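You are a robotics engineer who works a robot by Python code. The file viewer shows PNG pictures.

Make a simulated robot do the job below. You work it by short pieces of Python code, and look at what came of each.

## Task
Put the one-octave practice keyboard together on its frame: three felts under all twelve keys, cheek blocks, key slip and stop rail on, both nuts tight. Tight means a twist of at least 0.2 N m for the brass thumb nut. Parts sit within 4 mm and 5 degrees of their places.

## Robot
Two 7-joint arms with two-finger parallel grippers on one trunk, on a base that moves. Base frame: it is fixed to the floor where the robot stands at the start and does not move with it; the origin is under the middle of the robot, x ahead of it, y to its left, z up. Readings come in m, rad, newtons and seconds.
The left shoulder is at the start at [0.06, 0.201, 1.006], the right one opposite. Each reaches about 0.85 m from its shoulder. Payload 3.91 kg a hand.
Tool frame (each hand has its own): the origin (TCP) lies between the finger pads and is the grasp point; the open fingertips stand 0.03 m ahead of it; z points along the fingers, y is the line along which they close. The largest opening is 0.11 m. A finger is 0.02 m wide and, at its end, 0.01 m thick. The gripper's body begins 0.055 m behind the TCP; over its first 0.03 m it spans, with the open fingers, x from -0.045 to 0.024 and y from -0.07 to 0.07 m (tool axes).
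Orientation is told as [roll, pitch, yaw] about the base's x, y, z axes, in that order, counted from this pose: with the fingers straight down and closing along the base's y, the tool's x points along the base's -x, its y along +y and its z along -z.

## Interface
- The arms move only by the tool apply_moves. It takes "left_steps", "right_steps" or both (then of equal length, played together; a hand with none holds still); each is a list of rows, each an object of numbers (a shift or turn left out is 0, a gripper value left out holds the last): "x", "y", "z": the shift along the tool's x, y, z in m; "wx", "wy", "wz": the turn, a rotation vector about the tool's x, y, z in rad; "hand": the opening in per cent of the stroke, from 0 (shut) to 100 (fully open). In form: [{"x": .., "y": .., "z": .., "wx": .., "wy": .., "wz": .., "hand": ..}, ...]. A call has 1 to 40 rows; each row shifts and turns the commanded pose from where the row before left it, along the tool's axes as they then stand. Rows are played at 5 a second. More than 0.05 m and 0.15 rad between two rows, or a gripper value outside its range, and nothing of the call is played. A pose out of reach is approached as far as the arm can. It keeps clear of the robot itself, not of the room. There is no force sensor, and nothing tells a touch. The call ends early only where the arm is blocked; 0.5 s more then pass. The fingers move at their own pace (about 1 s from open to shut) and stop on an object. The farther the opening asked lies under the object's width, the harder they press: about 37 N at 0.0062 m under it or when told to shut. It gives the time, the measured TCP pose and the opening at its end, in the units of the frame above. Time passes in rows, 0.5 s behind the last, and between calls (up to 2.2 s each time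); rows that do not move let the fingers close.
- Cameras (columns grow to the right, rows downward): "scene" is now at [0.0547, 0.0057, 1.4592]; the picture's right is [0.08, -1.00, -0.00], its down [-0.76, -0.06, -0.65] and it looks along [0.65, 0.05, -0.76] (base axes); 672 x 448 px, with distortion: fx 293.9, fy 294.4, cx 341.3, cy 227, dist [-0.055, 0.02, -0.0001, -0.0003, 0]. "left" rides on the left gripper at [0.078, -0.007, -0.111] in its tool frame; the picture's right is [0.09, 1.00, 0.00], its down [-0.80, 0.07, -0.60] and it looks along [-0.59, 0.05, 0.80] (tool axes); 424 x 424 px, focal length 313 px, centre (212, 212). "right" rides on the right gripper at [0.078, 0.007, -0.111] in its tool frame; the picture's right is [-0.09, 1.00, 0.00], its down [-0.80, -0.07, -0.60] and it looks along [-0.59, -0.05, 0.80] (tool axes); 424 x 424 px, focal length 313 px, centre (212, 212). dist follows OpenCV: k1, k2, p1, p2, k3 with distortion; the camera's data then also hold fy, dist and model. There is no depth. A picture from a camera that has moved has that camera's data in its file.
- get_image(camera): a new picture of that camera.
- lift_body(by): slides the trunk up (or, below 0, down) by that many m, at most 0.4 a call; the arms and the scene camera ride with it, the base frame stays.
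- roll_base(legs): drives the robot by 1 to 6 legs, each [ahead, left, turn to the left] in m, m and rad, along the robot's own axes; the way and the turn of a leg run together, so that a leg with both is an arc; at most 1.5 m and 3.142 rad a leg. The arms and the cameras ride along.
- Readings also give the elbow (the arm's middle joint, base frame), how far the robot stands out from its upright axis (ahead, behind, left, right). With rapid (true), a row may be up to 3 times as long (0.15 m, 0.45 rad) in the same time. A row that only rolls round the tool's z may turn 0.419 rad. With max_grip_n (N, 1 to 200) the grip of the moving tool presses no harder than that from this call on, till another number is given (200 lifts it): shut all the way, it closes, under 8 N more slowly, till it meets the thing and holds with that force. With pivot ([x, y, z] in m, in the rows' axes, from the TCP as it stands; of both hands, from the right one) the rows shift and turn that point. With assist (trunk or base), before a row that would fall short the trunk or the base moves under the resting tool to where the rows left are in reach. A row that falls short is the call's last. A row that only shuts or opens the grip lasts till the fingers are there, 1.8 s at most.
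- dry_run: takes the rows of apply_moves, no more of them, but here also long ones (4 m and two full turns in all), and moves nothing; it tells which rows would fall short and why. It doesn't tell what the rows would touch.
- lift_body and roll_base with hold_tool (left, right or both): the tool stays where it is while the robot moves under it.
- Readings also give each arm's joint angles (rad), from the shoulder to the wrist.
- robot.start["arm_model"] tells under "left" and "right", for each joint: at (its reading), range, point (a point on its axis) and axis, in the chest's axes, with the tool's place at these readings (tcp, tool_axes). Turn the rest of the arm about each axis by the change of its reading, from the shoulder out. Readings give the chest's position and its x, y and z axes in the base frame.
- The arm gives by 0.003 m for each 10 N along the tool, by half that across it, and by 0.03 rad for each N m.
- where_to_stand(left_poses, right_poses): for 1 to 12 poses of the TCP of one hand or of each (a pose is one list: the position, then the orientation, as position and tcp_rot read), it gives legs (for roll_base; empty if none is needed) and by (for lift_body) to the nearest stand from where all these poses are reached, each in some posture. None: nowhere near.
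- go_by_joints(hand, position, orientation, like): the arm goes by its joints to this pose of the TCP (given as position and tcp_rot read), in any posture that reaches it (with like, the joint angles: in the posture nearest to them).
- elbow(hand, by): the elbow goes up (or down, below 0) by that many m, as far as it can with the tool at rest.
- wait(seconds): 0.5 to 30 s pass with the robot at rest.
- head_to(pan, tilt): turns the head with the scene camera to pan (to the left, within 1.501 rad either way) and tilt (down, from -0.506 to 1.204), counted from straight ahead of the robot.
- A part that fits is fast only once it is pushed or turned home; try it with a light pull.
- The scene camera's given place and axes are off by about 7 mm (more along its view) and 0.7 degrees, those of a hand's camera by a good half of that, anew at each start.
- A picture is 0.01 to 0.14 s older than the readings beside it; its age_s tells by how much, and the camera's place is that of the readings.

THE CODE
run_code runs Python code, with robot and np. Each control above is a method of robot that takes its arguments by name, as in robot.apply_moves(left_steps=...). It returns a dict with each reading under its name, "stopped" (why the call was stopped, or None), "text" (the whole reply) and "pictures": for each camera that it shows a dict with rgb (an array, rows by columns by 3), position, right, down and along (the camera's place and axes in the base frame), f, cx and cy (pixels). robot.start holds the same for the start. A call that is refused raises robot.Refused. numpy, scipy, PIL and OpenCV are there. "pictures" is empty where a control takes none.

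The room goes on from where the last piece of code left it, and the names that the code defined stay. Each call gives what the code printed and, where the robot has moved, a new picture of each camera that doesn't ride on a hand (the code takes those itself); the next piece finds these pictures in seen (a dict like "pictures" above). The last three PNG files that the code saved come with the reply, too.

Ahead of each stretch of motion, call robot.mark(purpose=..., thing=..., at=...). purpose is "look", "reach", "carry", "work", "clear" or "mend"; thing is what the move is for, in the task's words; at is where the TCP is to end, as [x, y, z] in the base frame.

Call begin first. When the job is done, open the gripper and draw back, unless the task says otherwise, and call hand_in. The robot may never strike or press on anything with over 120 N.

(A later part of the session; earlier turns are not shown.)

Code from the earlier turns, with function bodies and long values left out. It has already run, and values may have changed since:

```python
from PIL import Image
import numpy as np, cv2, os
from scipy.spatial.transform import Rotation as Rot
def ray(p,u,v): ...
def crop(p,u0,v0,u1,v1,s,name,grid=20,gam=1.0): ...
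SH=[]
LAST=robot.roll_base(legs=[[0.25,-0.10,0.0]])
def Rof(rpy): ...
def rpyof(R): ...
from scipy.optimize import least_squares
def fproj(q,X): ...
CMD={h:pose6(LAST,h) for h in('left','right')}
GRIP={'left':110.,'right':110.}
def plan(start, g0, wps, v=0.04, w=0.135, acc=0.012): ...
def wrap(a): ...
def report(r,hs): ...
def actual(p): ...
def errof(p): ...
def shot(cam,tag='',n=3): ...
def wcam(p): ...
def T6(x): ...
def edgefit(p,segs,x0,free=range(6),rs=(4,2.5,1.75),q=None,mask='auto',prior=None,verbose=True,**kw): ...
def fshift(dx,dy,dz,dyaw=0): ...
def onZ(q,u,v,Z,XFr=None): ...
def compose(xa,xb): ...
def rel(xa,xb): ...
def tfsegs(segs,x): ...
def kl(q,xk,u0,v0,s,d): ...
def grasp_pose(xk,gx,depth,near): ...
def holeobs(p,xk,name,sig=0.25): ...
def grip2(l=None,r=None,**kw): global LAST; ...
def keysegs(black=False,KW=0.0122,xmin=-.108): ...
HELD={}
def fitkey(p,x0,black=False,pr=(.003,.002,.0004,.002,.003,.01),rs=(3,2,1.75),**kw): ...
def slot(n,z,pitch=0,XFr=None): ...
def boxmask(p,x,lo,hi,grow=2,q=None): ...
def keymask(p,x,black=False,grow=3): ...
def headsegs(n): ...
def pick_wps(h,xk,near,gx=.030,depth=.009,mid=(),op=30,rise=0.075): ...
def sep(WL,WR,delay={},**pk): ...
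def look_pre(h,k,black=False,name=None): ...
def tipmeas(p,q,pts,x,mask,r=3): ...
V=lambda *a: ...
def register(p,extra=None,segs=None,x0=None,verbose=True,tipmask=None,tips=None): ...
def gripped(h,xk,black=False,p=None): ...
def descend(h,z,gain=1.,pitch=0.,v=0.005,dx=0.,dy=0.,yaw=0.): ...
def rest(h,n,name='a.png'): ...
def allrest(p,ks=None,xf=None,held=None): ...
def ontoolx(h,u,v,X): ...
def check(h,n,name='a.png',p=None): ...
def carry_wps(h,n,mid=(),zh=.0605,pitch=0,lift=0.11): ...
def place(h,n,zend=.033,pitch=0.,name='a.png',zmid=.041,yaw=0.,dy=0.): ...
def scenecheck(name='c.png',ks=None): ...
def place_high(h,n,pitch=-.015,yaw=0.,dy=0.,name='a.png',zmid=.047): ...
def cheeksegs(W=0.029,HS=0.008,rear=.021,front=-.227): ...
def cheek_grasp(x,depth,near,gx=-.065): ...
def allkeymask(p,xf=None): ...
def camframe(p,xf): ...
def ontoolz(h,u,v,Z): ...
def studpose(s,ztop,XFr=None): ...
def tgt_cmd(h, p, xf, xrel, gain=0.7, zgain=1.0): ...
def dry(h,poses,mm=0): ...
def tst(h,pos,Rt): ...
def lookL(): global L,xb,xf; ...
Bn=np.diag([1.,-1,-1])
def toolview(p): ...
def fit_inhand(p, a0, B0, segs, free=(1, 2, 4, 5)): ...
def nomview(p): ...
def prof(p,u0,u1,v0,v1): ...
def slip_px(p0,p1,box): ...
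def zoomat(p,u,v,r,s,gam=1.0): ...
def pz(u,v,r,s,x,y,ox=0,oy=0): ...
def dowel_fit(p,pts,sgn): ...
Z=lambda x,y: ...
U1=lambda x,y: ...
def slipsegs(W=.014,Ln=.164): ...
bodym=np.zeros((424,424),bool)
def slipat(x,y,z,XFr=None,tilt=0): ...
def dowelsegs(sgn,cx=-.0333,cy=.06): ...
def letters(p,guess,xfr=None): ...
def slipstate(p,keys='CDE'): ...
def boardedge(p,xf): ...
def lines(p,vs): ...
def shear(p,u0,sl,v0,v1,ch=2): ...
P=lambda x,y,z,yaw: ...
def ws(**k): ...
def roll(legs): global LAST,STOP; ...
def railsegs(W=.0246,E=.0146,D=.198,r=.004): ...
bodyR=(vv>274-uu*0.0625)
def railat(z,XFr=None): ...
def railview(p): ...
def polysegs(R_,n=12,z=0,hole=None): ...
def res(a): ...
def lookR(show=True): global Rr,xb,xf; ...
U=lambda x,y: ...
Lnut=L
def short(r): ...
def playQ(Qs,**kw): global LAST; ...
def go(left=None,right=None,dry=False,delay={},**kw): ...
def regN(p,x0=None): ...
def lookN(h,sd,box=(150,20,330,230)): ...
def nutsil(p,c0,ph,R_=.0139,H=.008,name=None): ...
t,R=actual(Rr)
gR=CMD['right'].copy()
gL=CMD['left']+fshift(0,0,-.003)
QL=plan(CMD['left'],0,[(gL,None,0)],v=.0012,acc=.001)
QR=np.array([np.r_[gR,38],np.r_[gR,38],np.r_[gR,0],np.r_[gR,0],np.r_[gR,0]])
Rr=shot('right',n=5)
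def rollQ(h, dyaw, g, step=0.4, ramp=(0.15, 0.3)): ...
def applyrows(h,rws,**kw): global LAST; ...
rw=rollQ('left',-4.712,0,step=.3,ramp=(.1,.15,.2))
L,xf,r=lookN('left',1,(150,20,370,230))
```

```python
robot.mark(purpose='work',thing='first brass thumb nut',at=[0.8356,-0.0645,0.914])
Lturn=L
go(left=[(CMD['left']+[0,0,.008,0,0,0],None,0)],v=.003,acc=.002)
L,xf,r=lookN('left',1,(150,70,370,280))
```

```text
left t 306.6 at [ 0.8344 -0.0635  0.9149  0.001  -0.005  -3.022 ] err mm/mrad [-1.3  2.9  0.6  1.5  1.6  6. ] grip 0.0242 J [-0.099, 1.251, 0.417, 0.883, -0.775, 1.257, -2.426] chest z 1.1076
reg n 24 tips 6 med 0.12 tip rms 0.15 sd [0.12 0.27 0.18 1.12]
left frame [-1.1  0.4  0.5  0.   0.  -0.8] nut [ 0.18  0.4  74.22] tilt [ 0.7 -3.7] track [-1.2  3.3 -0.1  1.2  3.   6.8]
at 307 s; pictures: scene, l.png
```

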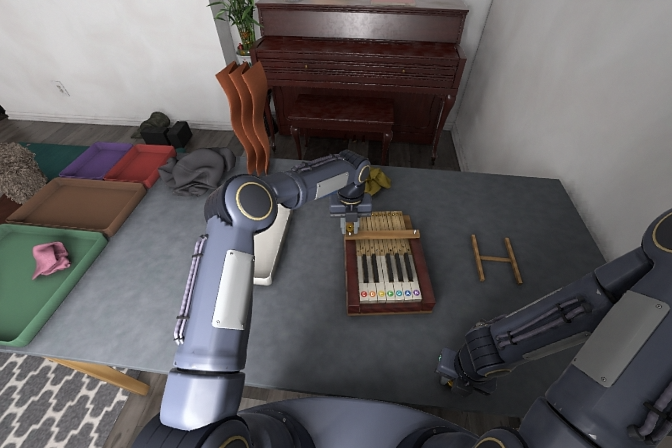

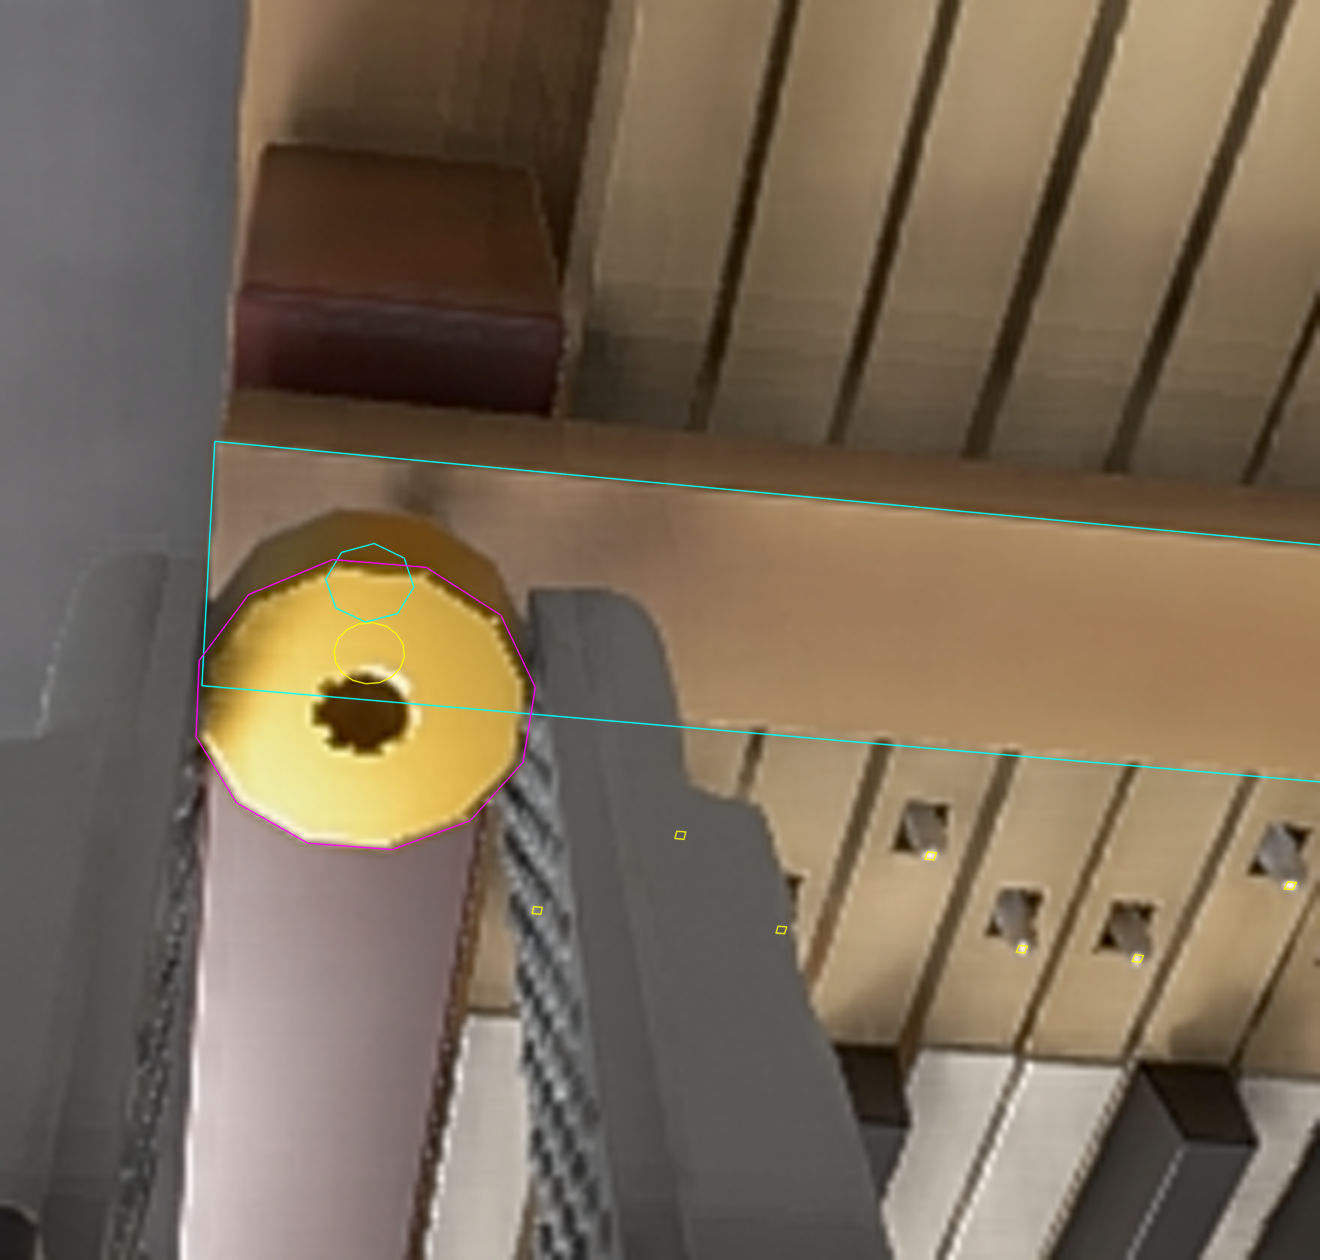

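```python
robot.mark(purpose='mend',thing='first brass thumb nut',at=[0.8345,-0.064,0.912])
go(left=[(CMD['left']+fshift(-.0008,-.0004,-.0048),None,0)],v=.002,acc=.0015)
L,xf,r=lookN('left',1,(150,70,370,280))
rw=rollQ('left',+5.5,0,step=.4,ramp=(.15,.3)); print(robot.dry_run(left_steps=rw)['text'])
```

```text
left t 307.4 at [ 0.8343 -0.0651  0.9122  0.002  -0.005  -3.02  ] err mm/mrad [-0.7  1.8  2.7  2.5  1.6  8. ] grip 0.0242 J [-0.099, 1.257, 0.415, 0.881, -0.777, 1.251, -2.426] chest z 1.1078
reg n 23 tips 6 med 0.13 tip rms 0.19 sd [0.11 0.27 0.18 1.13]
left frame [-1.7 -0.8  0.5  0.   0.   0.2] nut [ 0.28 -0.17 71.7 ] tilt [ 2.1 -3.7] track [-1.   2.2  2.3  2.7  3.   7.6]
every row is in reach
at 307 s; pictures: scene, l.png
```

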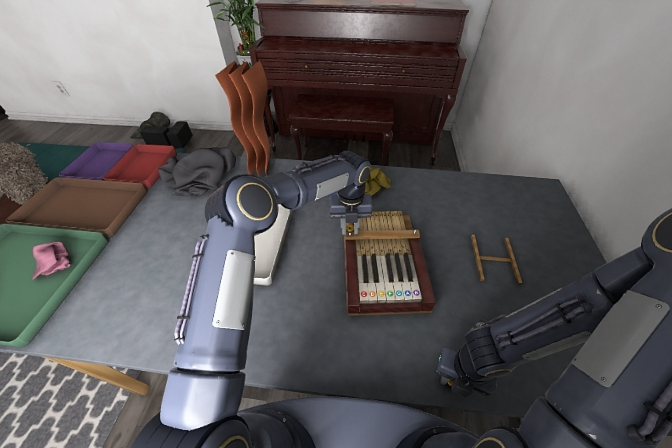

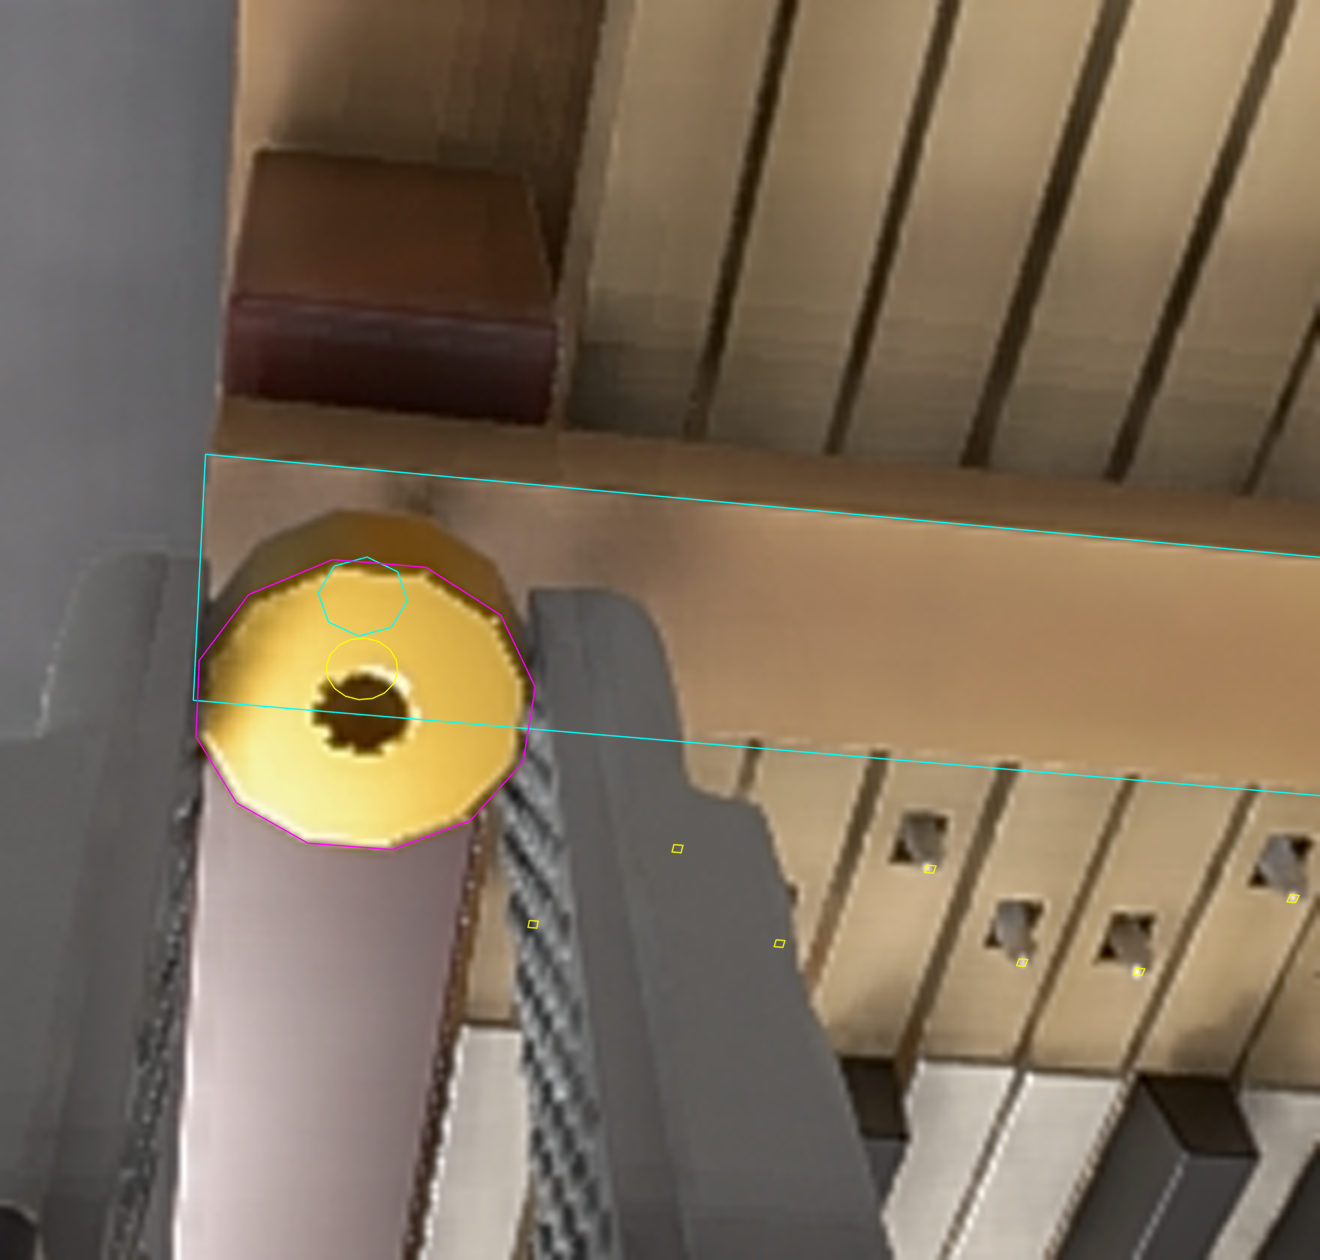

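```python
print({k:v for k,v in LAST.items() if 'allow' in k})
for a_ in(6.0,6.28,6.6): print(a_,robot.dry_run(left_steps=rollQ('left',a_,0))['text'][:120])
robot.mark(purpose='work',thing='first brass thumb nut',at=[0.8343,-0.065,0.912])
applyrows('left',rollQ('left',+5.5,0,step=.38,ramp=(.15,.3)))
L,xf,r=lookN('left',1,(150,70,370,280))
```

```text
{"left joints allow a turn about the tool's z of": [0.524, -5.934]}
6.0 every row is in reach
6.28 left hand would fall short: row 18 (row 18: joint 7 at its end (1 is at the shoulder); short by 0.0 m and 0.07 rad; anot
6.6 left hand would fall short: row 18, 19 (row 18: joint 7 at its end (1 is at the shoulder); short by 0.001 m and 0.262 ra
left t 311.2 at [ 0.8346 -0.0654  0.9122  0.003  -0.001   2.484 ] err mm/mrad [-0.4  1.5  2.7 -1.3  4.1 12. ] grip 0.0242 J [-0.478, 1.279, -0.541, 0.876, 0.202, 1.143, 2.672] chest z 1.1039
reg n 42 tips 6 med 0.14 tip rms 0.17 sd [0.12 0.15 0.22 0.85]
left frame [ 0.4 -1.8  1.6  0.   0.   5.9] nut [-0.45 -0.87 71.46] tilt [ 3.1 -0.3] track [-0.1  1.3  3.1 -1.2  4.8 12.4]
at 311 s; pictures: scene, l.png
```

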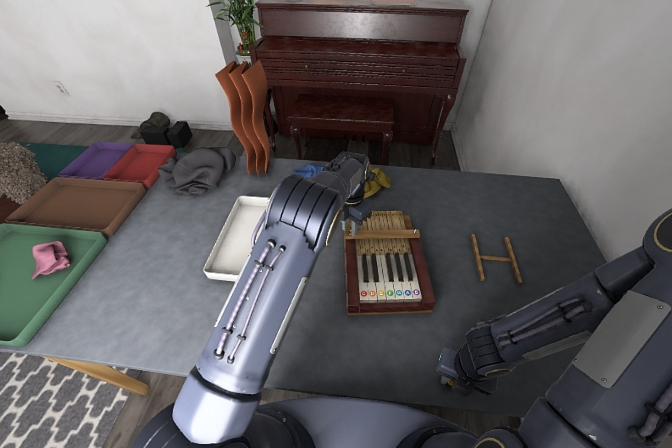

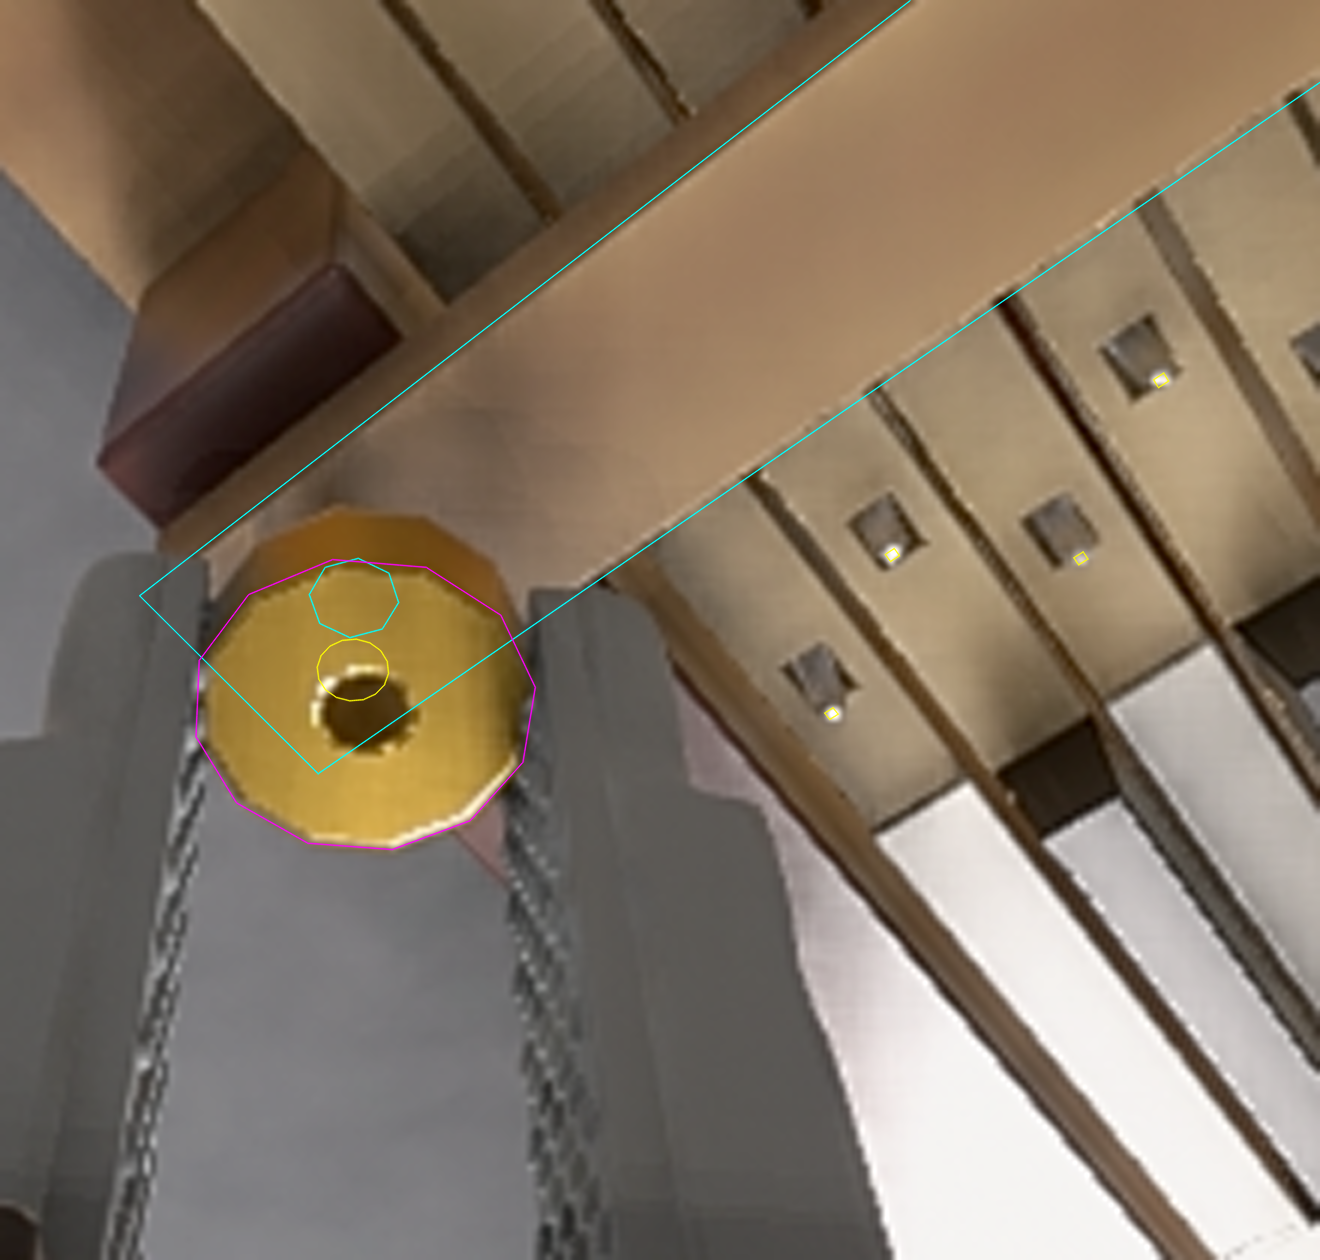

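```python
t,R=T6(np.r_[CMD['left'][:3],0,0,0]); R=Rof(CMD['left'][3:6]); d_=R.T@fshift(.0003,.0007,-.0003)[:3]
rw=[dict(x=float(d_[0]),y=float(d_[1]),z=float(d_[2]),wz=0.05,hand=0.)]+rollQ('left',-2.32,0,step=.18,ramp=(.1,))
applyrows('left',rw)
L,xf,r=lookN('left',1,(110,20,330,230))
```

```text
left t 314.5 at [ 0.8341 -0.0626  0.912   0.      0.004   0.114 ] err mm/mrad [-1.1  3.6  2.8 -0.5 -2.7 12. ] grip 0.0242 J [-0.312, 1.227, -0.113, 0.873, -0.25, 1.155, 0.499] chest z 1.1039
reg n 19 tips 6 med 0.59 tip rms 0.25 sd [0.1  0.19 0.21 1.23]
left frame [-0.9  1.   0.4  0.   0.  -5. ] nut [-0.25  0.81 72.18] tilt [-1.1  5.9] track [-0.3  2.8  3.  -1.5 -0.7 11.7]
at 314 s; pictures: scene, l.png
```

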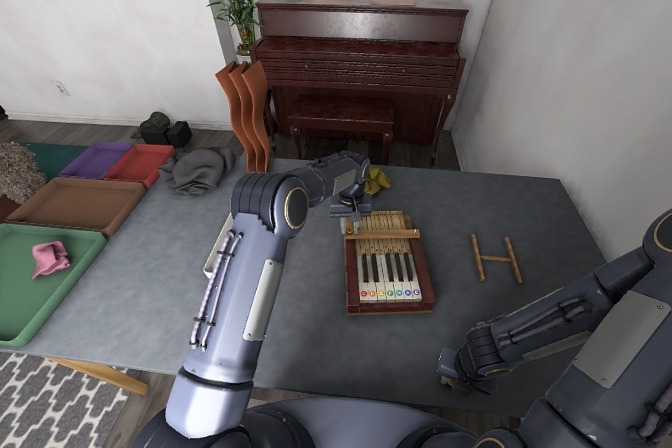

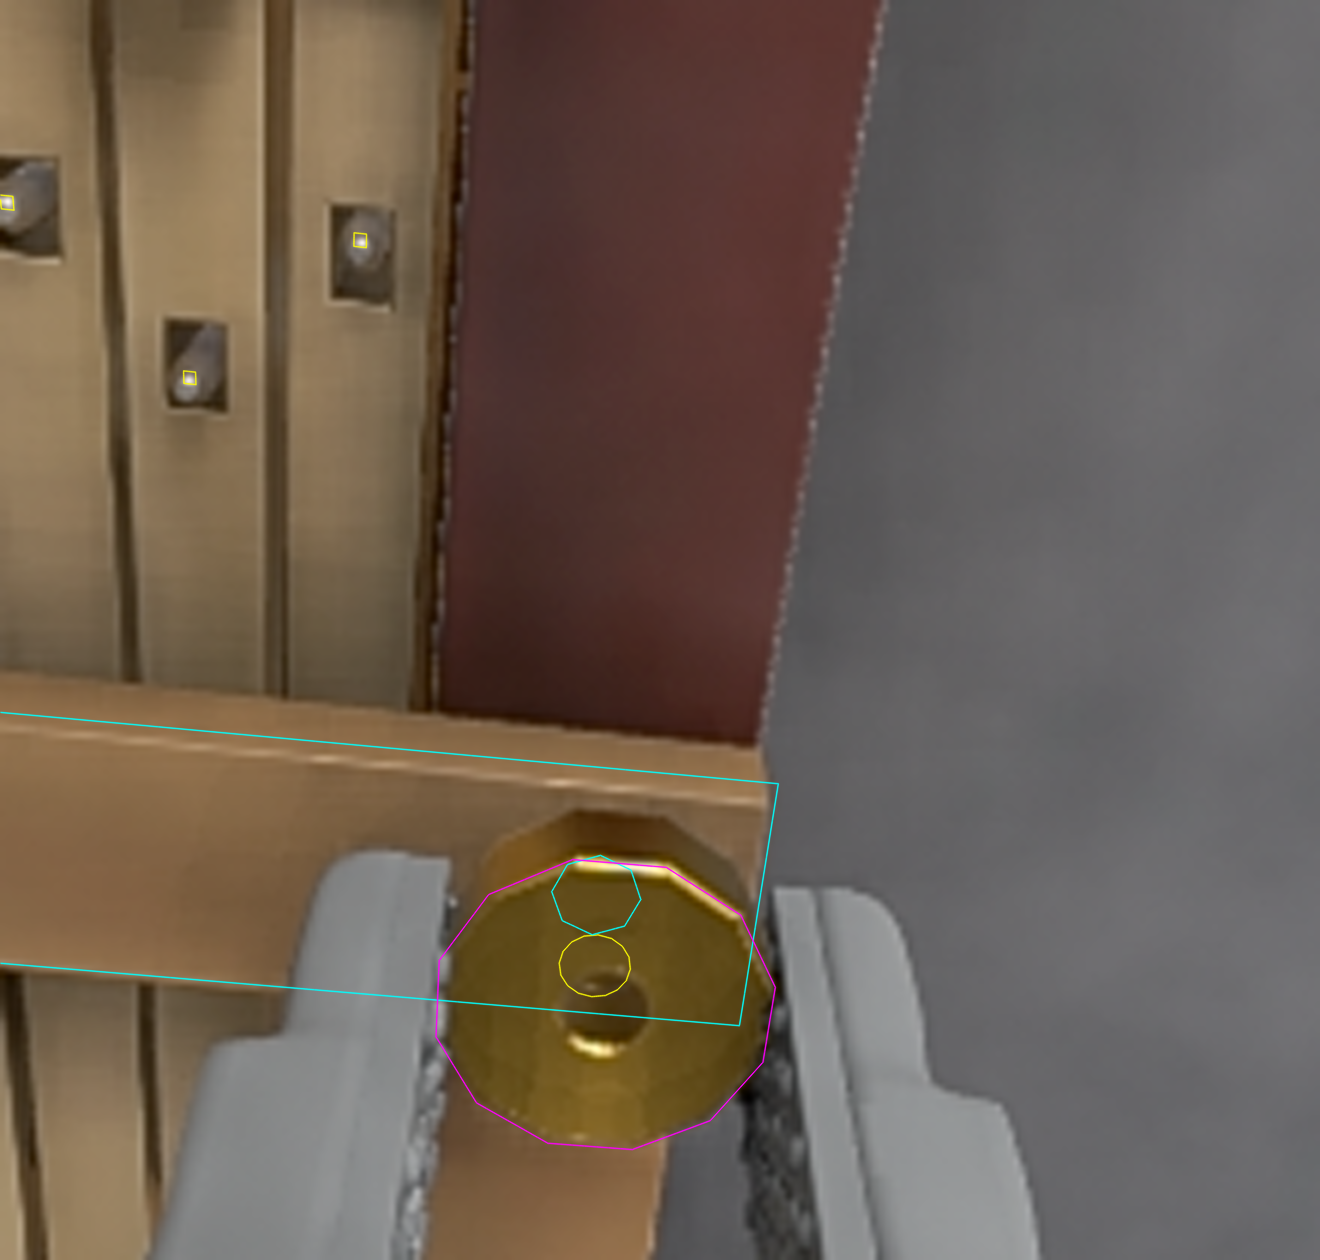

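```python
R=Rof(CMD['left'][3:6]); d_=R.T@fshift(0,-.0005,-.0003)[:3]
rw=[dict(x=float(d_[0]),y=float(d_[1]),z=float(d_[2]),wz=0.05,hand=0.)]+rollQ('left',-3.08,0,step=.2,ramp=(.1,))
applyrows('left',rw)
L,xf,r=lookN('left',1,(150,70,370,280))
```

```text
left t 318.4 at [ 0.834  -0.065   0.9119 -0.002  -0.003  -3.011 ] err mm/mrad [-1.3  1.7  3.  -1.5  3.6 17. ] grip 0.0242 J [-0.105, 1.258, 0.407, 0.876, -0.77, 1.255, -2.419] chest z 1.1065
reg n 24 tips 6 med 0.2 tip rms 0.19 sd [0.13 0.28 0.19 1.17]
left frame [-2.8 -0.5 -0.3  0.   0.  -3. ] nut [ 1.7   0.5  72.66] tilt [-2.1 -2.6] track [-0.7  2.4  3.  -1.6  4.  16.1]
at 318 s; pictures: scene, l.png
```

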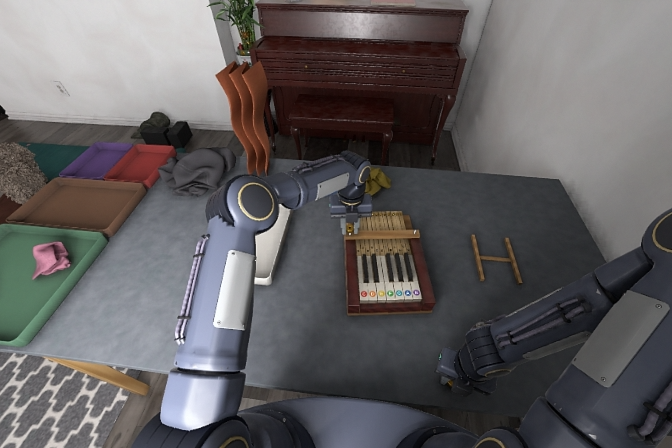

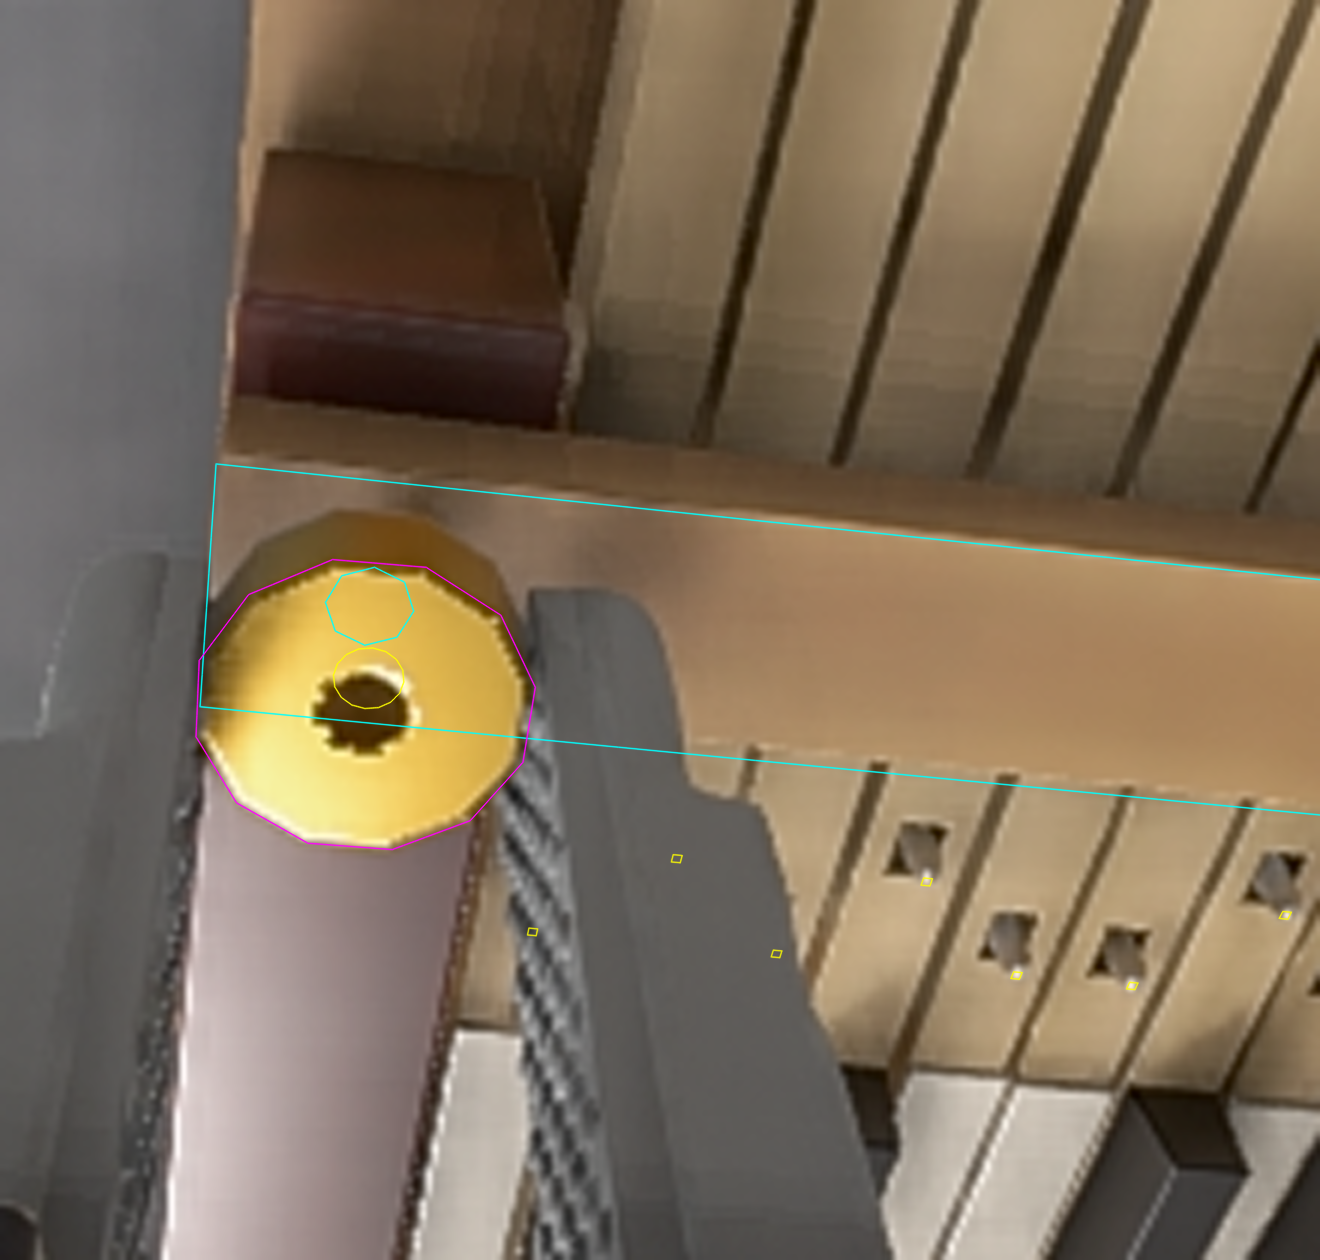

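```python
def byt(cam,t): return [p for p in SH if p['cam']==cam and abs(p['last']['t']-t)<.25][0]
def topcentre(p,X,z=.8085,R_=.0138):
    best=[]
    for ph in np.arange(0,.52,.13):
        try:
            x_,(m,e)=edgefit(p,polysegs(R_),np.r_[X[0],X[1],z,0,0,ph],free=(0,1,5),rs=(3,2,1.75),verbose=False); best.append((np.mean(np.minimum(e**2,.25)),x_))
        except Exception as ex: pass
    best.sort(key=lambda t:t[0]); return best[0][1]
obs={'n1':[],'n2':[]}
for nm,cam,t_,uv in(('n1','left',273.3,(139/3-.33,521/3-.33)),('n2','left',273.3,(154/3-.33,714/3-.33)),('n1','left',282.4,(98.1,182.6)),('n1','left',284.6,(216.7,150.9)),('n2','left',284.6,(174.5,245.3)),('n1','left',286.3,(211.6,189.6)),('n2','right',297.3,(196.6,149.2)),('n2','right',299.0,(214.1,184.5)),('n2','right',300.3,(210.8,183.2))):
    p=byt(cam,t_); q=wcam(p); o,d=ray(q,*uv); obs[nm].append((o,d/np.linalg.norm(d),cam,t_))
for nm in obs:
    A_=sum(np.eye(3)-np.outer(d,d) for o,d,*_ in obs[nm]); b_=sum((np.eye(3)-np.outer(d,d))@o for o,d,*_ in obs[nm]); X=np.linalg.solve(A_,b_)
    print(nm,X.round(4))
    for o,d,cam,t_ in obs[nm]: print('   ',cam,t_,d.round(2),'miss mm',(((o+d*(X[2]-o[2])/d[2])-X)*1000).round(1))
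p=byt('left',273.3); Image.fromarray(np.hstack([zoomat(p,47,172,26,12,.5),zoomat(p,52,236,26,12,.5)])).save('c.png')
sc=shot('scene',n=6); crop(sc,335,205,375,250,24,'d.png',grid=10,gam=.7)
```

```text
n1 [ 0.4655 -0.2541  0.8162]
    left 273.3 [-0.37 -0.52 -0.77] miss mm [0.1 0.4 0. ]
    left 282.4 [-0.24 -0.54 -0.8 ] miss mm [-0.2 -0.   0. ]
    left 284.6 [ 0.15 -0.39 -0.91] miss mm [ 0.2 -0.5  0. ]
    left 286.3 [ 0.18 -0.51 -0.84] miss mm [-0.   0.1  0. ]
n2 [ 0.4621 -0.331   0.8146]
    left 273.3 [-0.33 -0.67 -0.67] miss mm [-0.2  0.2  0. ]
    left 284.6 [ 0.11 -0.67 -0.74] miss mm [ 0.4 -0.1  0. ]
    right 297.3 [-0.36  0.22 -0.9 ] miss mm [-0.8 -0.7  0. ]
    right 299.0 [-0.48  0.22 -0.85] miss mm [ 0.9 -0.5  0. ]
    right 300.3 [-0.47  0.22 -0.86] miss mm [-0.3  1.1  0. ]
at 318 s; pictures: c.png, d.png
```

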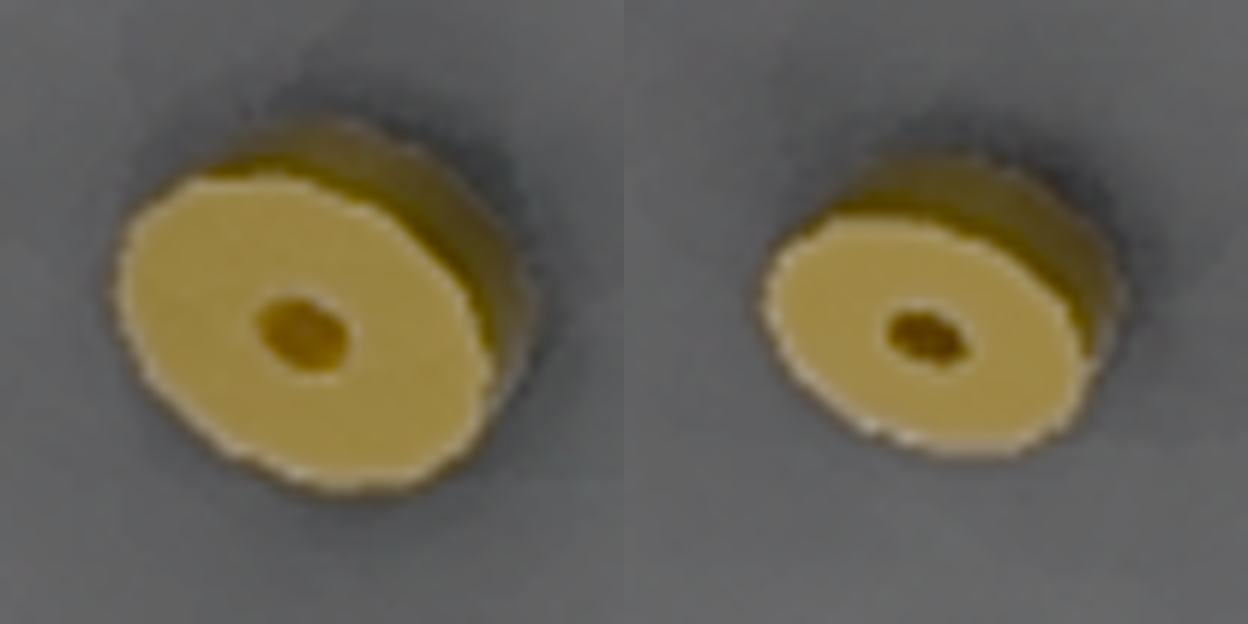

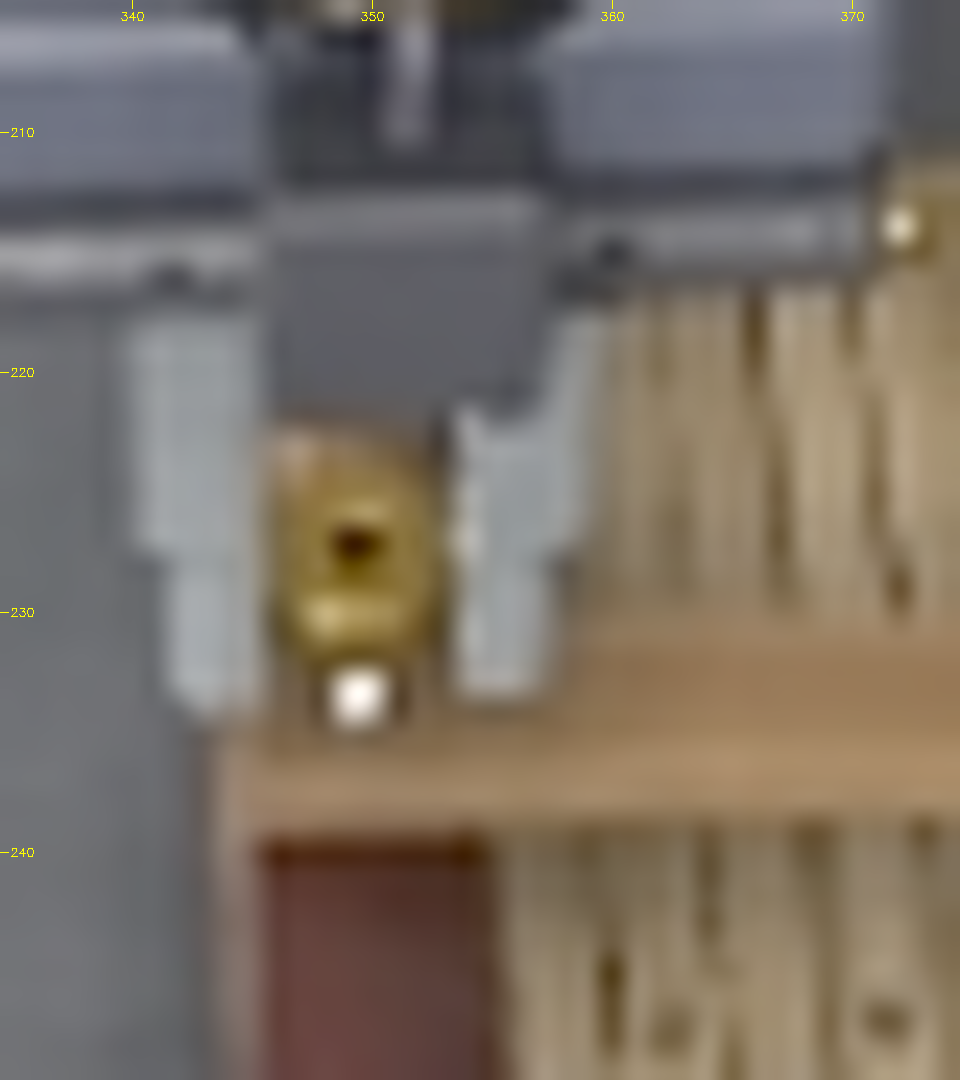

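```python
def radius_at(p,X,z):
    q=wcam(p); o,d=ray(q,*fproj(q,X)[0]); c=o+d*(z-o[2])/d[2]; best=[]
    for R_ in np.arange(.0126,.0140,.0002):
        for ph in np.arange(0,.52,.13):
            try:
                x_,(m,e)=edgefit(p,polysegs(R_),np.r_[c,0,0,ph],free=(0,1,5),rs=(2.5,1.75),verbose=False); best.append((np.mean(np.minimum(e**2,.25)),R_,x_,m))
            except Exception: pass
    best.sort(key=lambda t:t[0]); _,R_,x_,m=best[0]
    Pm=np.array([a_[0] for a_ in m]);U_=np.array([a_[1] for a_ in m]);N=np.array([a_[2] for a_ in m])
    def res(a):
        t,R=T6(np.r_[a[0],a[1],z,0,0,a[2]]); return ((fproj(q,(Pm*a[3]/R_)@R.T+t)-U_)*N).sum(1)
    s=least_squares(res,np.r_[x_[0],x_[1],x_[5],R_],x_scale=.001,loss='cauchy',f_scale=.25); return s.x,(np.r_[s.x[:2],z]-q['position'])@q['along'],q['position'][2]-z
XN={'n1':np.r_[.4655,-.2541,.8162],'n2':np.r_[.4621,-.331,.8146]}
for nm,cam,t_ in(('n1','left',273.3),('n2','left',273.3),('n1','left',282.4),('n1','left',284.6),('n2','left',284.6),('n1','left',286.3),('n1','left',287.6),('n2','right',297.3),('n2','right',300.3)):
    x_,dp,hh=radius_at(byt(cam,t_),XN[nm],.8148); print(nm,cam,t_,(x_*1000).round(2),'depth',round(dp,3),'h',round(hh,3))
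```

```text
n1 left 273.3 [ 464.91 -254.78  234.94   13.33] depth 0.271 h 0.238
n2 left 273.3 [ 461.79 -330.83  218.34   13.35] depth 0.315 h 0.238
n1 left 282.4 [ 464.81 -255.38 -195.06   13.43] depth 0.277 h 0.238
n1 left 284.6 [ 465.7  -254.97  259.45   13.17] depth 0.174 h 0.16
n2 left 284.6 [ 462.53 -330.95  224.1    13.4 ] depth 0.215 h 0.16
n1 left 286.3 [ 465.66 -254.71  243.26   13.23] depth 0.145 h 0.123
n1 left 287.6 [ 466.12 -254.6   243.77   13.23] depth 0.144 h 0.123
n2 right 297.3 [ 461.05 -331.77  217.59   12.76] depth 0.187 h 0.172
n2 right 300.3 [ 461.48 -330.23  122.52   12.78] depth 0.15 h 0.129
at 318 s; pictures: none, as the robot has not moved
```

```python
def nut_inhand(p,z=.016,R_=.0132,x0=(.0035,0)):
    best=[]
    for ph in np.arange(0,.52,.087):
        try:
            x_,(m,e)=edgefit(p,polysegs(R_),np.r_[x0[0],-x0[1],-z,0,0,ph],free=(0,1,5),q=nomview(p),mask=(bodym if p['cam']=='left' else bodyR),rs=(4,2.5,1.75),verbose=False); best.append((np.mean(np.minimum(e**2,.25)),x_))
        except Exception: pass
    best.sort(key=lambda t:t[0]); x_=best[0][1]; return Bn@x_[:3],x_[5],best[0][0]
for p in(Lnut,byt('left',297.3),byt('left',314.5),L): print(nut_inhand(p))
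print('hole',ontoolz('left',155+560/10-.5,135+537/10-.5,.016))
Rr=shot('right',n=5); print(nut_inhand(Rr,R_=.0129,x0=(.005,0)),'hole',ontoolz('right',140+561/8-.5,130+400/8-.5,.016))
aN=np.r_[nut_inhand(Lnut)[0][:2],.016]; print(aN)
```

```text
(array([ 0.0035, -0.    ,  0.016 ]), np.float64(0.013900425554816614), np.float64(0.08899425492504184))
(array([0.0035, 0.    , 0.016 ]), np.float64(0.023853373182254167), np.float64(0.09434136743210145))
(array([0.0033, 0.0001, 0.016 ]), np.float64(0.442664656023843), np.float64(0.14342444147411396))
(array([ 0.0033, -0.0002,  0.016 ]), np.float64(-0.018208408483864878), np.float64(0.11198347405060324))
hole [0.0036 0.0001 0.016 ]
(array([0.0051, 0.0001, 0.016 ]), np.float64(0.011153251579501103), np.float64(0.13741221343174745)) hole [ 0.0052 -0.0002  0.016 ]
[ 0.0035 -0.      0.016 ]
at 318 s; pictures: none, as the robot has not moved
```

```python
aN=np.r_[.0035,0,.016]; HELD['left']={'a':aN,'B':Bn}; NS=polysegs(.0132)
aN2=np.r_[.00515,0,.016]; HELD['right']={'a':aN2,'B':Bn}
AXL=np.r_[.8350,-.0669]+fshift(.0007,.0008,0)[:2]      # commanded place of the nut's axis
y1=2.472
tgt=np.r_[AXL-(Rof([0,0,y1])@aN)[:2],.9138]
R=Rof(CMD['left'][3:6]); 
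r1=R.T@np.r_[0,0,(tgt[2]-CMD['left'][2])*.6]; r2=R.T@(tgt-CMD['left'][:3])-r1
rw=[dict(x=float(r1[0]),y=float(r1[1]),z=float(r1[2]),hand=0.),dict(x=float(r2[0]),y=float(r2[1]),z=float(r2[2]),hand=0.)]+rollQ('left',y1-CMD['left'][5],0,step=.4)
robot.mark(purpose='mend',thing='first brass thumb nut',at=list(np.round(tgt,4)))
applyrows('left',rw)
L,xf,r=lookN('left',1,(150,70,370,280)); print(CMD['left'])
```

```text
left t 322.8 at [ 0.8324 -0.0626  0.9144  0.002  -0.006   2.476 ] err mm/mrad [-0.5  1.3  0.6 -2.3 -0.9  4. ] grip 0.0242 J [-0.489, 1.272, -0.559, 0.897, 0.215, 1.14, 2.656] chest z 1.1066
reg n 39 tips 6 med 0.07 tip rms 0.12 sd [0.1  0.13 0.19 0.73]
left frame [-1.1 -0.7  0.9  0.   0.  -2.1] nut [ 0.49  0.1  79.78] tilt [ 1.  -5.4] track [-0.5  1.1  0.7 -3.3 -0.4  4.3]
[ 0.8329 -0.0639  0.9138  0.0043 -0.0051  2.472 ]
at 323 s; pictures: scene, l.png
```

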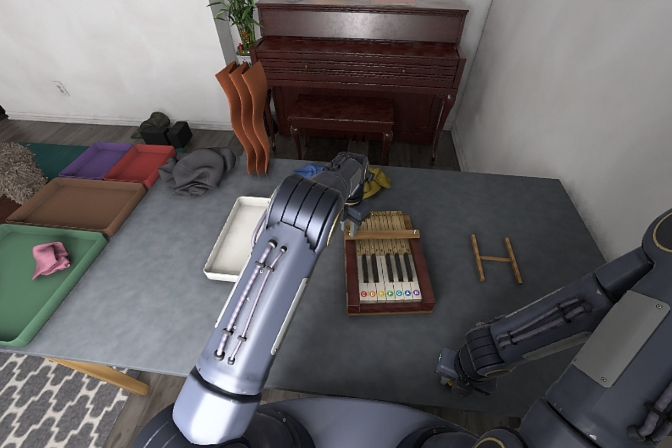

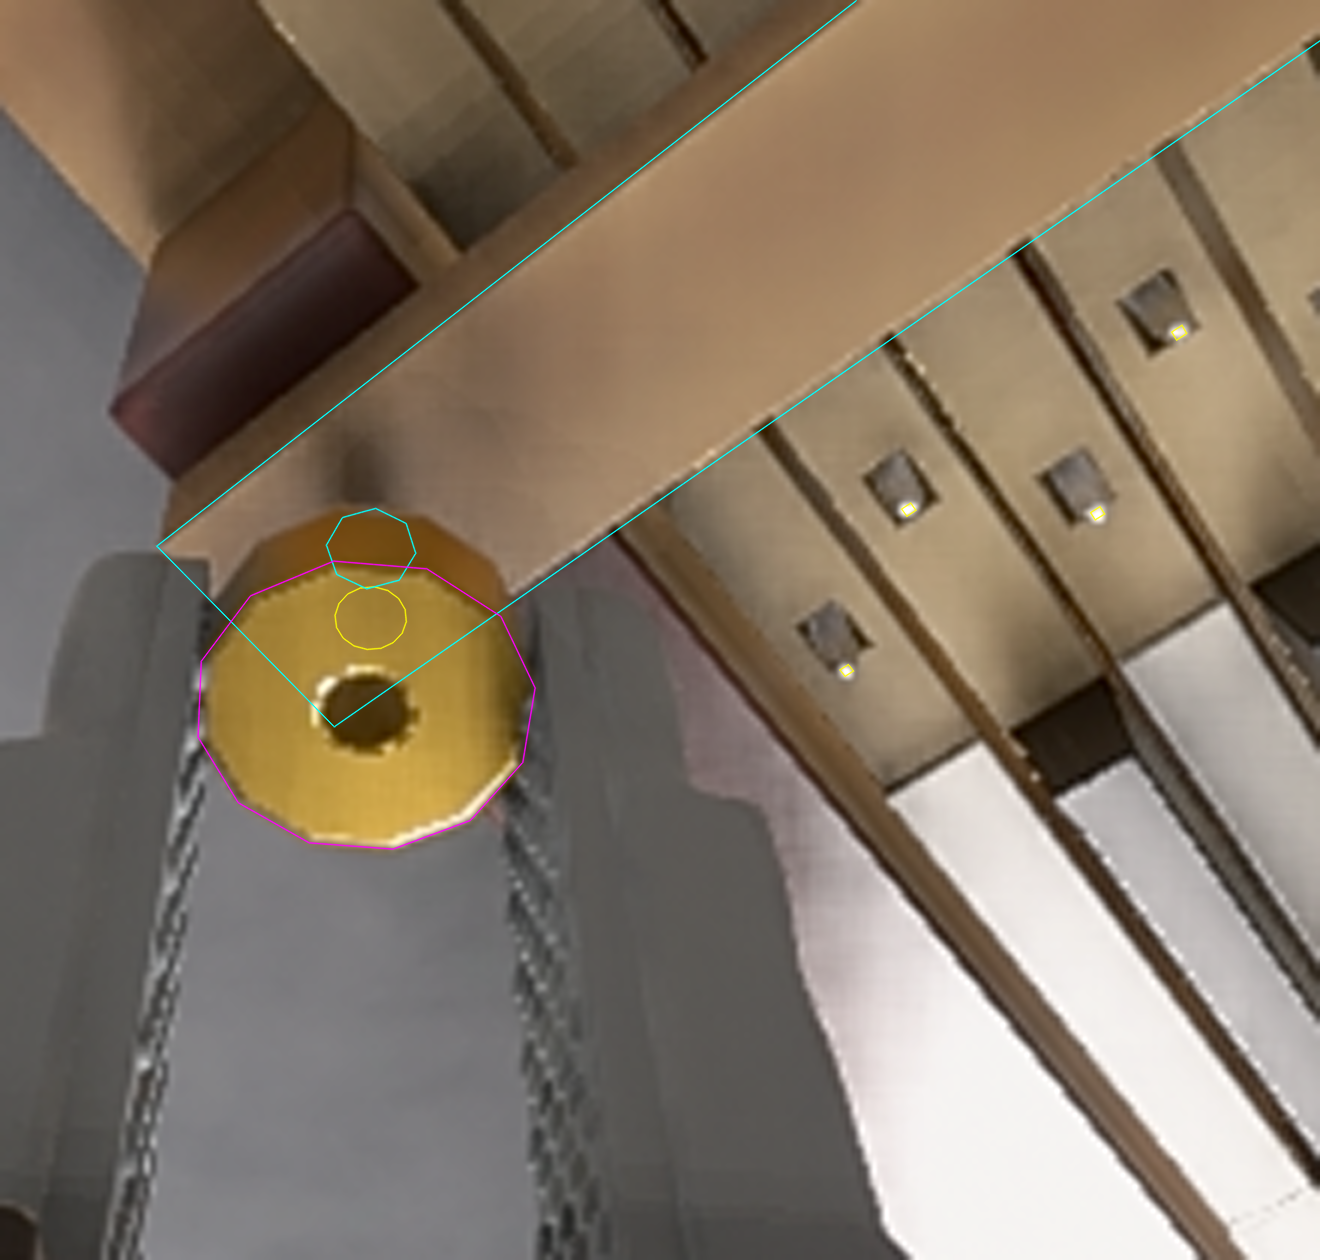

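```python
robot.mark(purpose='carry',thing='first brass thumb nut',at=[0.832,-0.0626,0.909])
go(left=[(CMD['left']+fshift(-.0005,-.0001,-.005),None,0)],v=.0015,acc=.001)
L,xf,r=lookN('left',1,(150,70,370,280))
```

```text
left t 324.0 at [ 0.8319 -0.0612  0.9112  0.001  -0.002   2.475 ] err mm/mrad [-0.5  2.8  2.4 -3.3  3.1  3. ] grip 0.0242 J [-0.487, 1.272, -0.557, 0.906, 0.216, 1.129, 2.653] chest z 1.1067
reg n 39 tips 5 med 0.03 tip rms 0.08 sd [0.11 0.15 0.21 0.82]
left frame [-1.   0.2  0.6  0.   0.  -1. ] nut [ 0.08  0.7  77.28] tilt [ 0.7 -1.8] track [-0.5  2.8  2.9 -3.6  3.3  3.6]
at 324 s; pictures: scene, l.png
```

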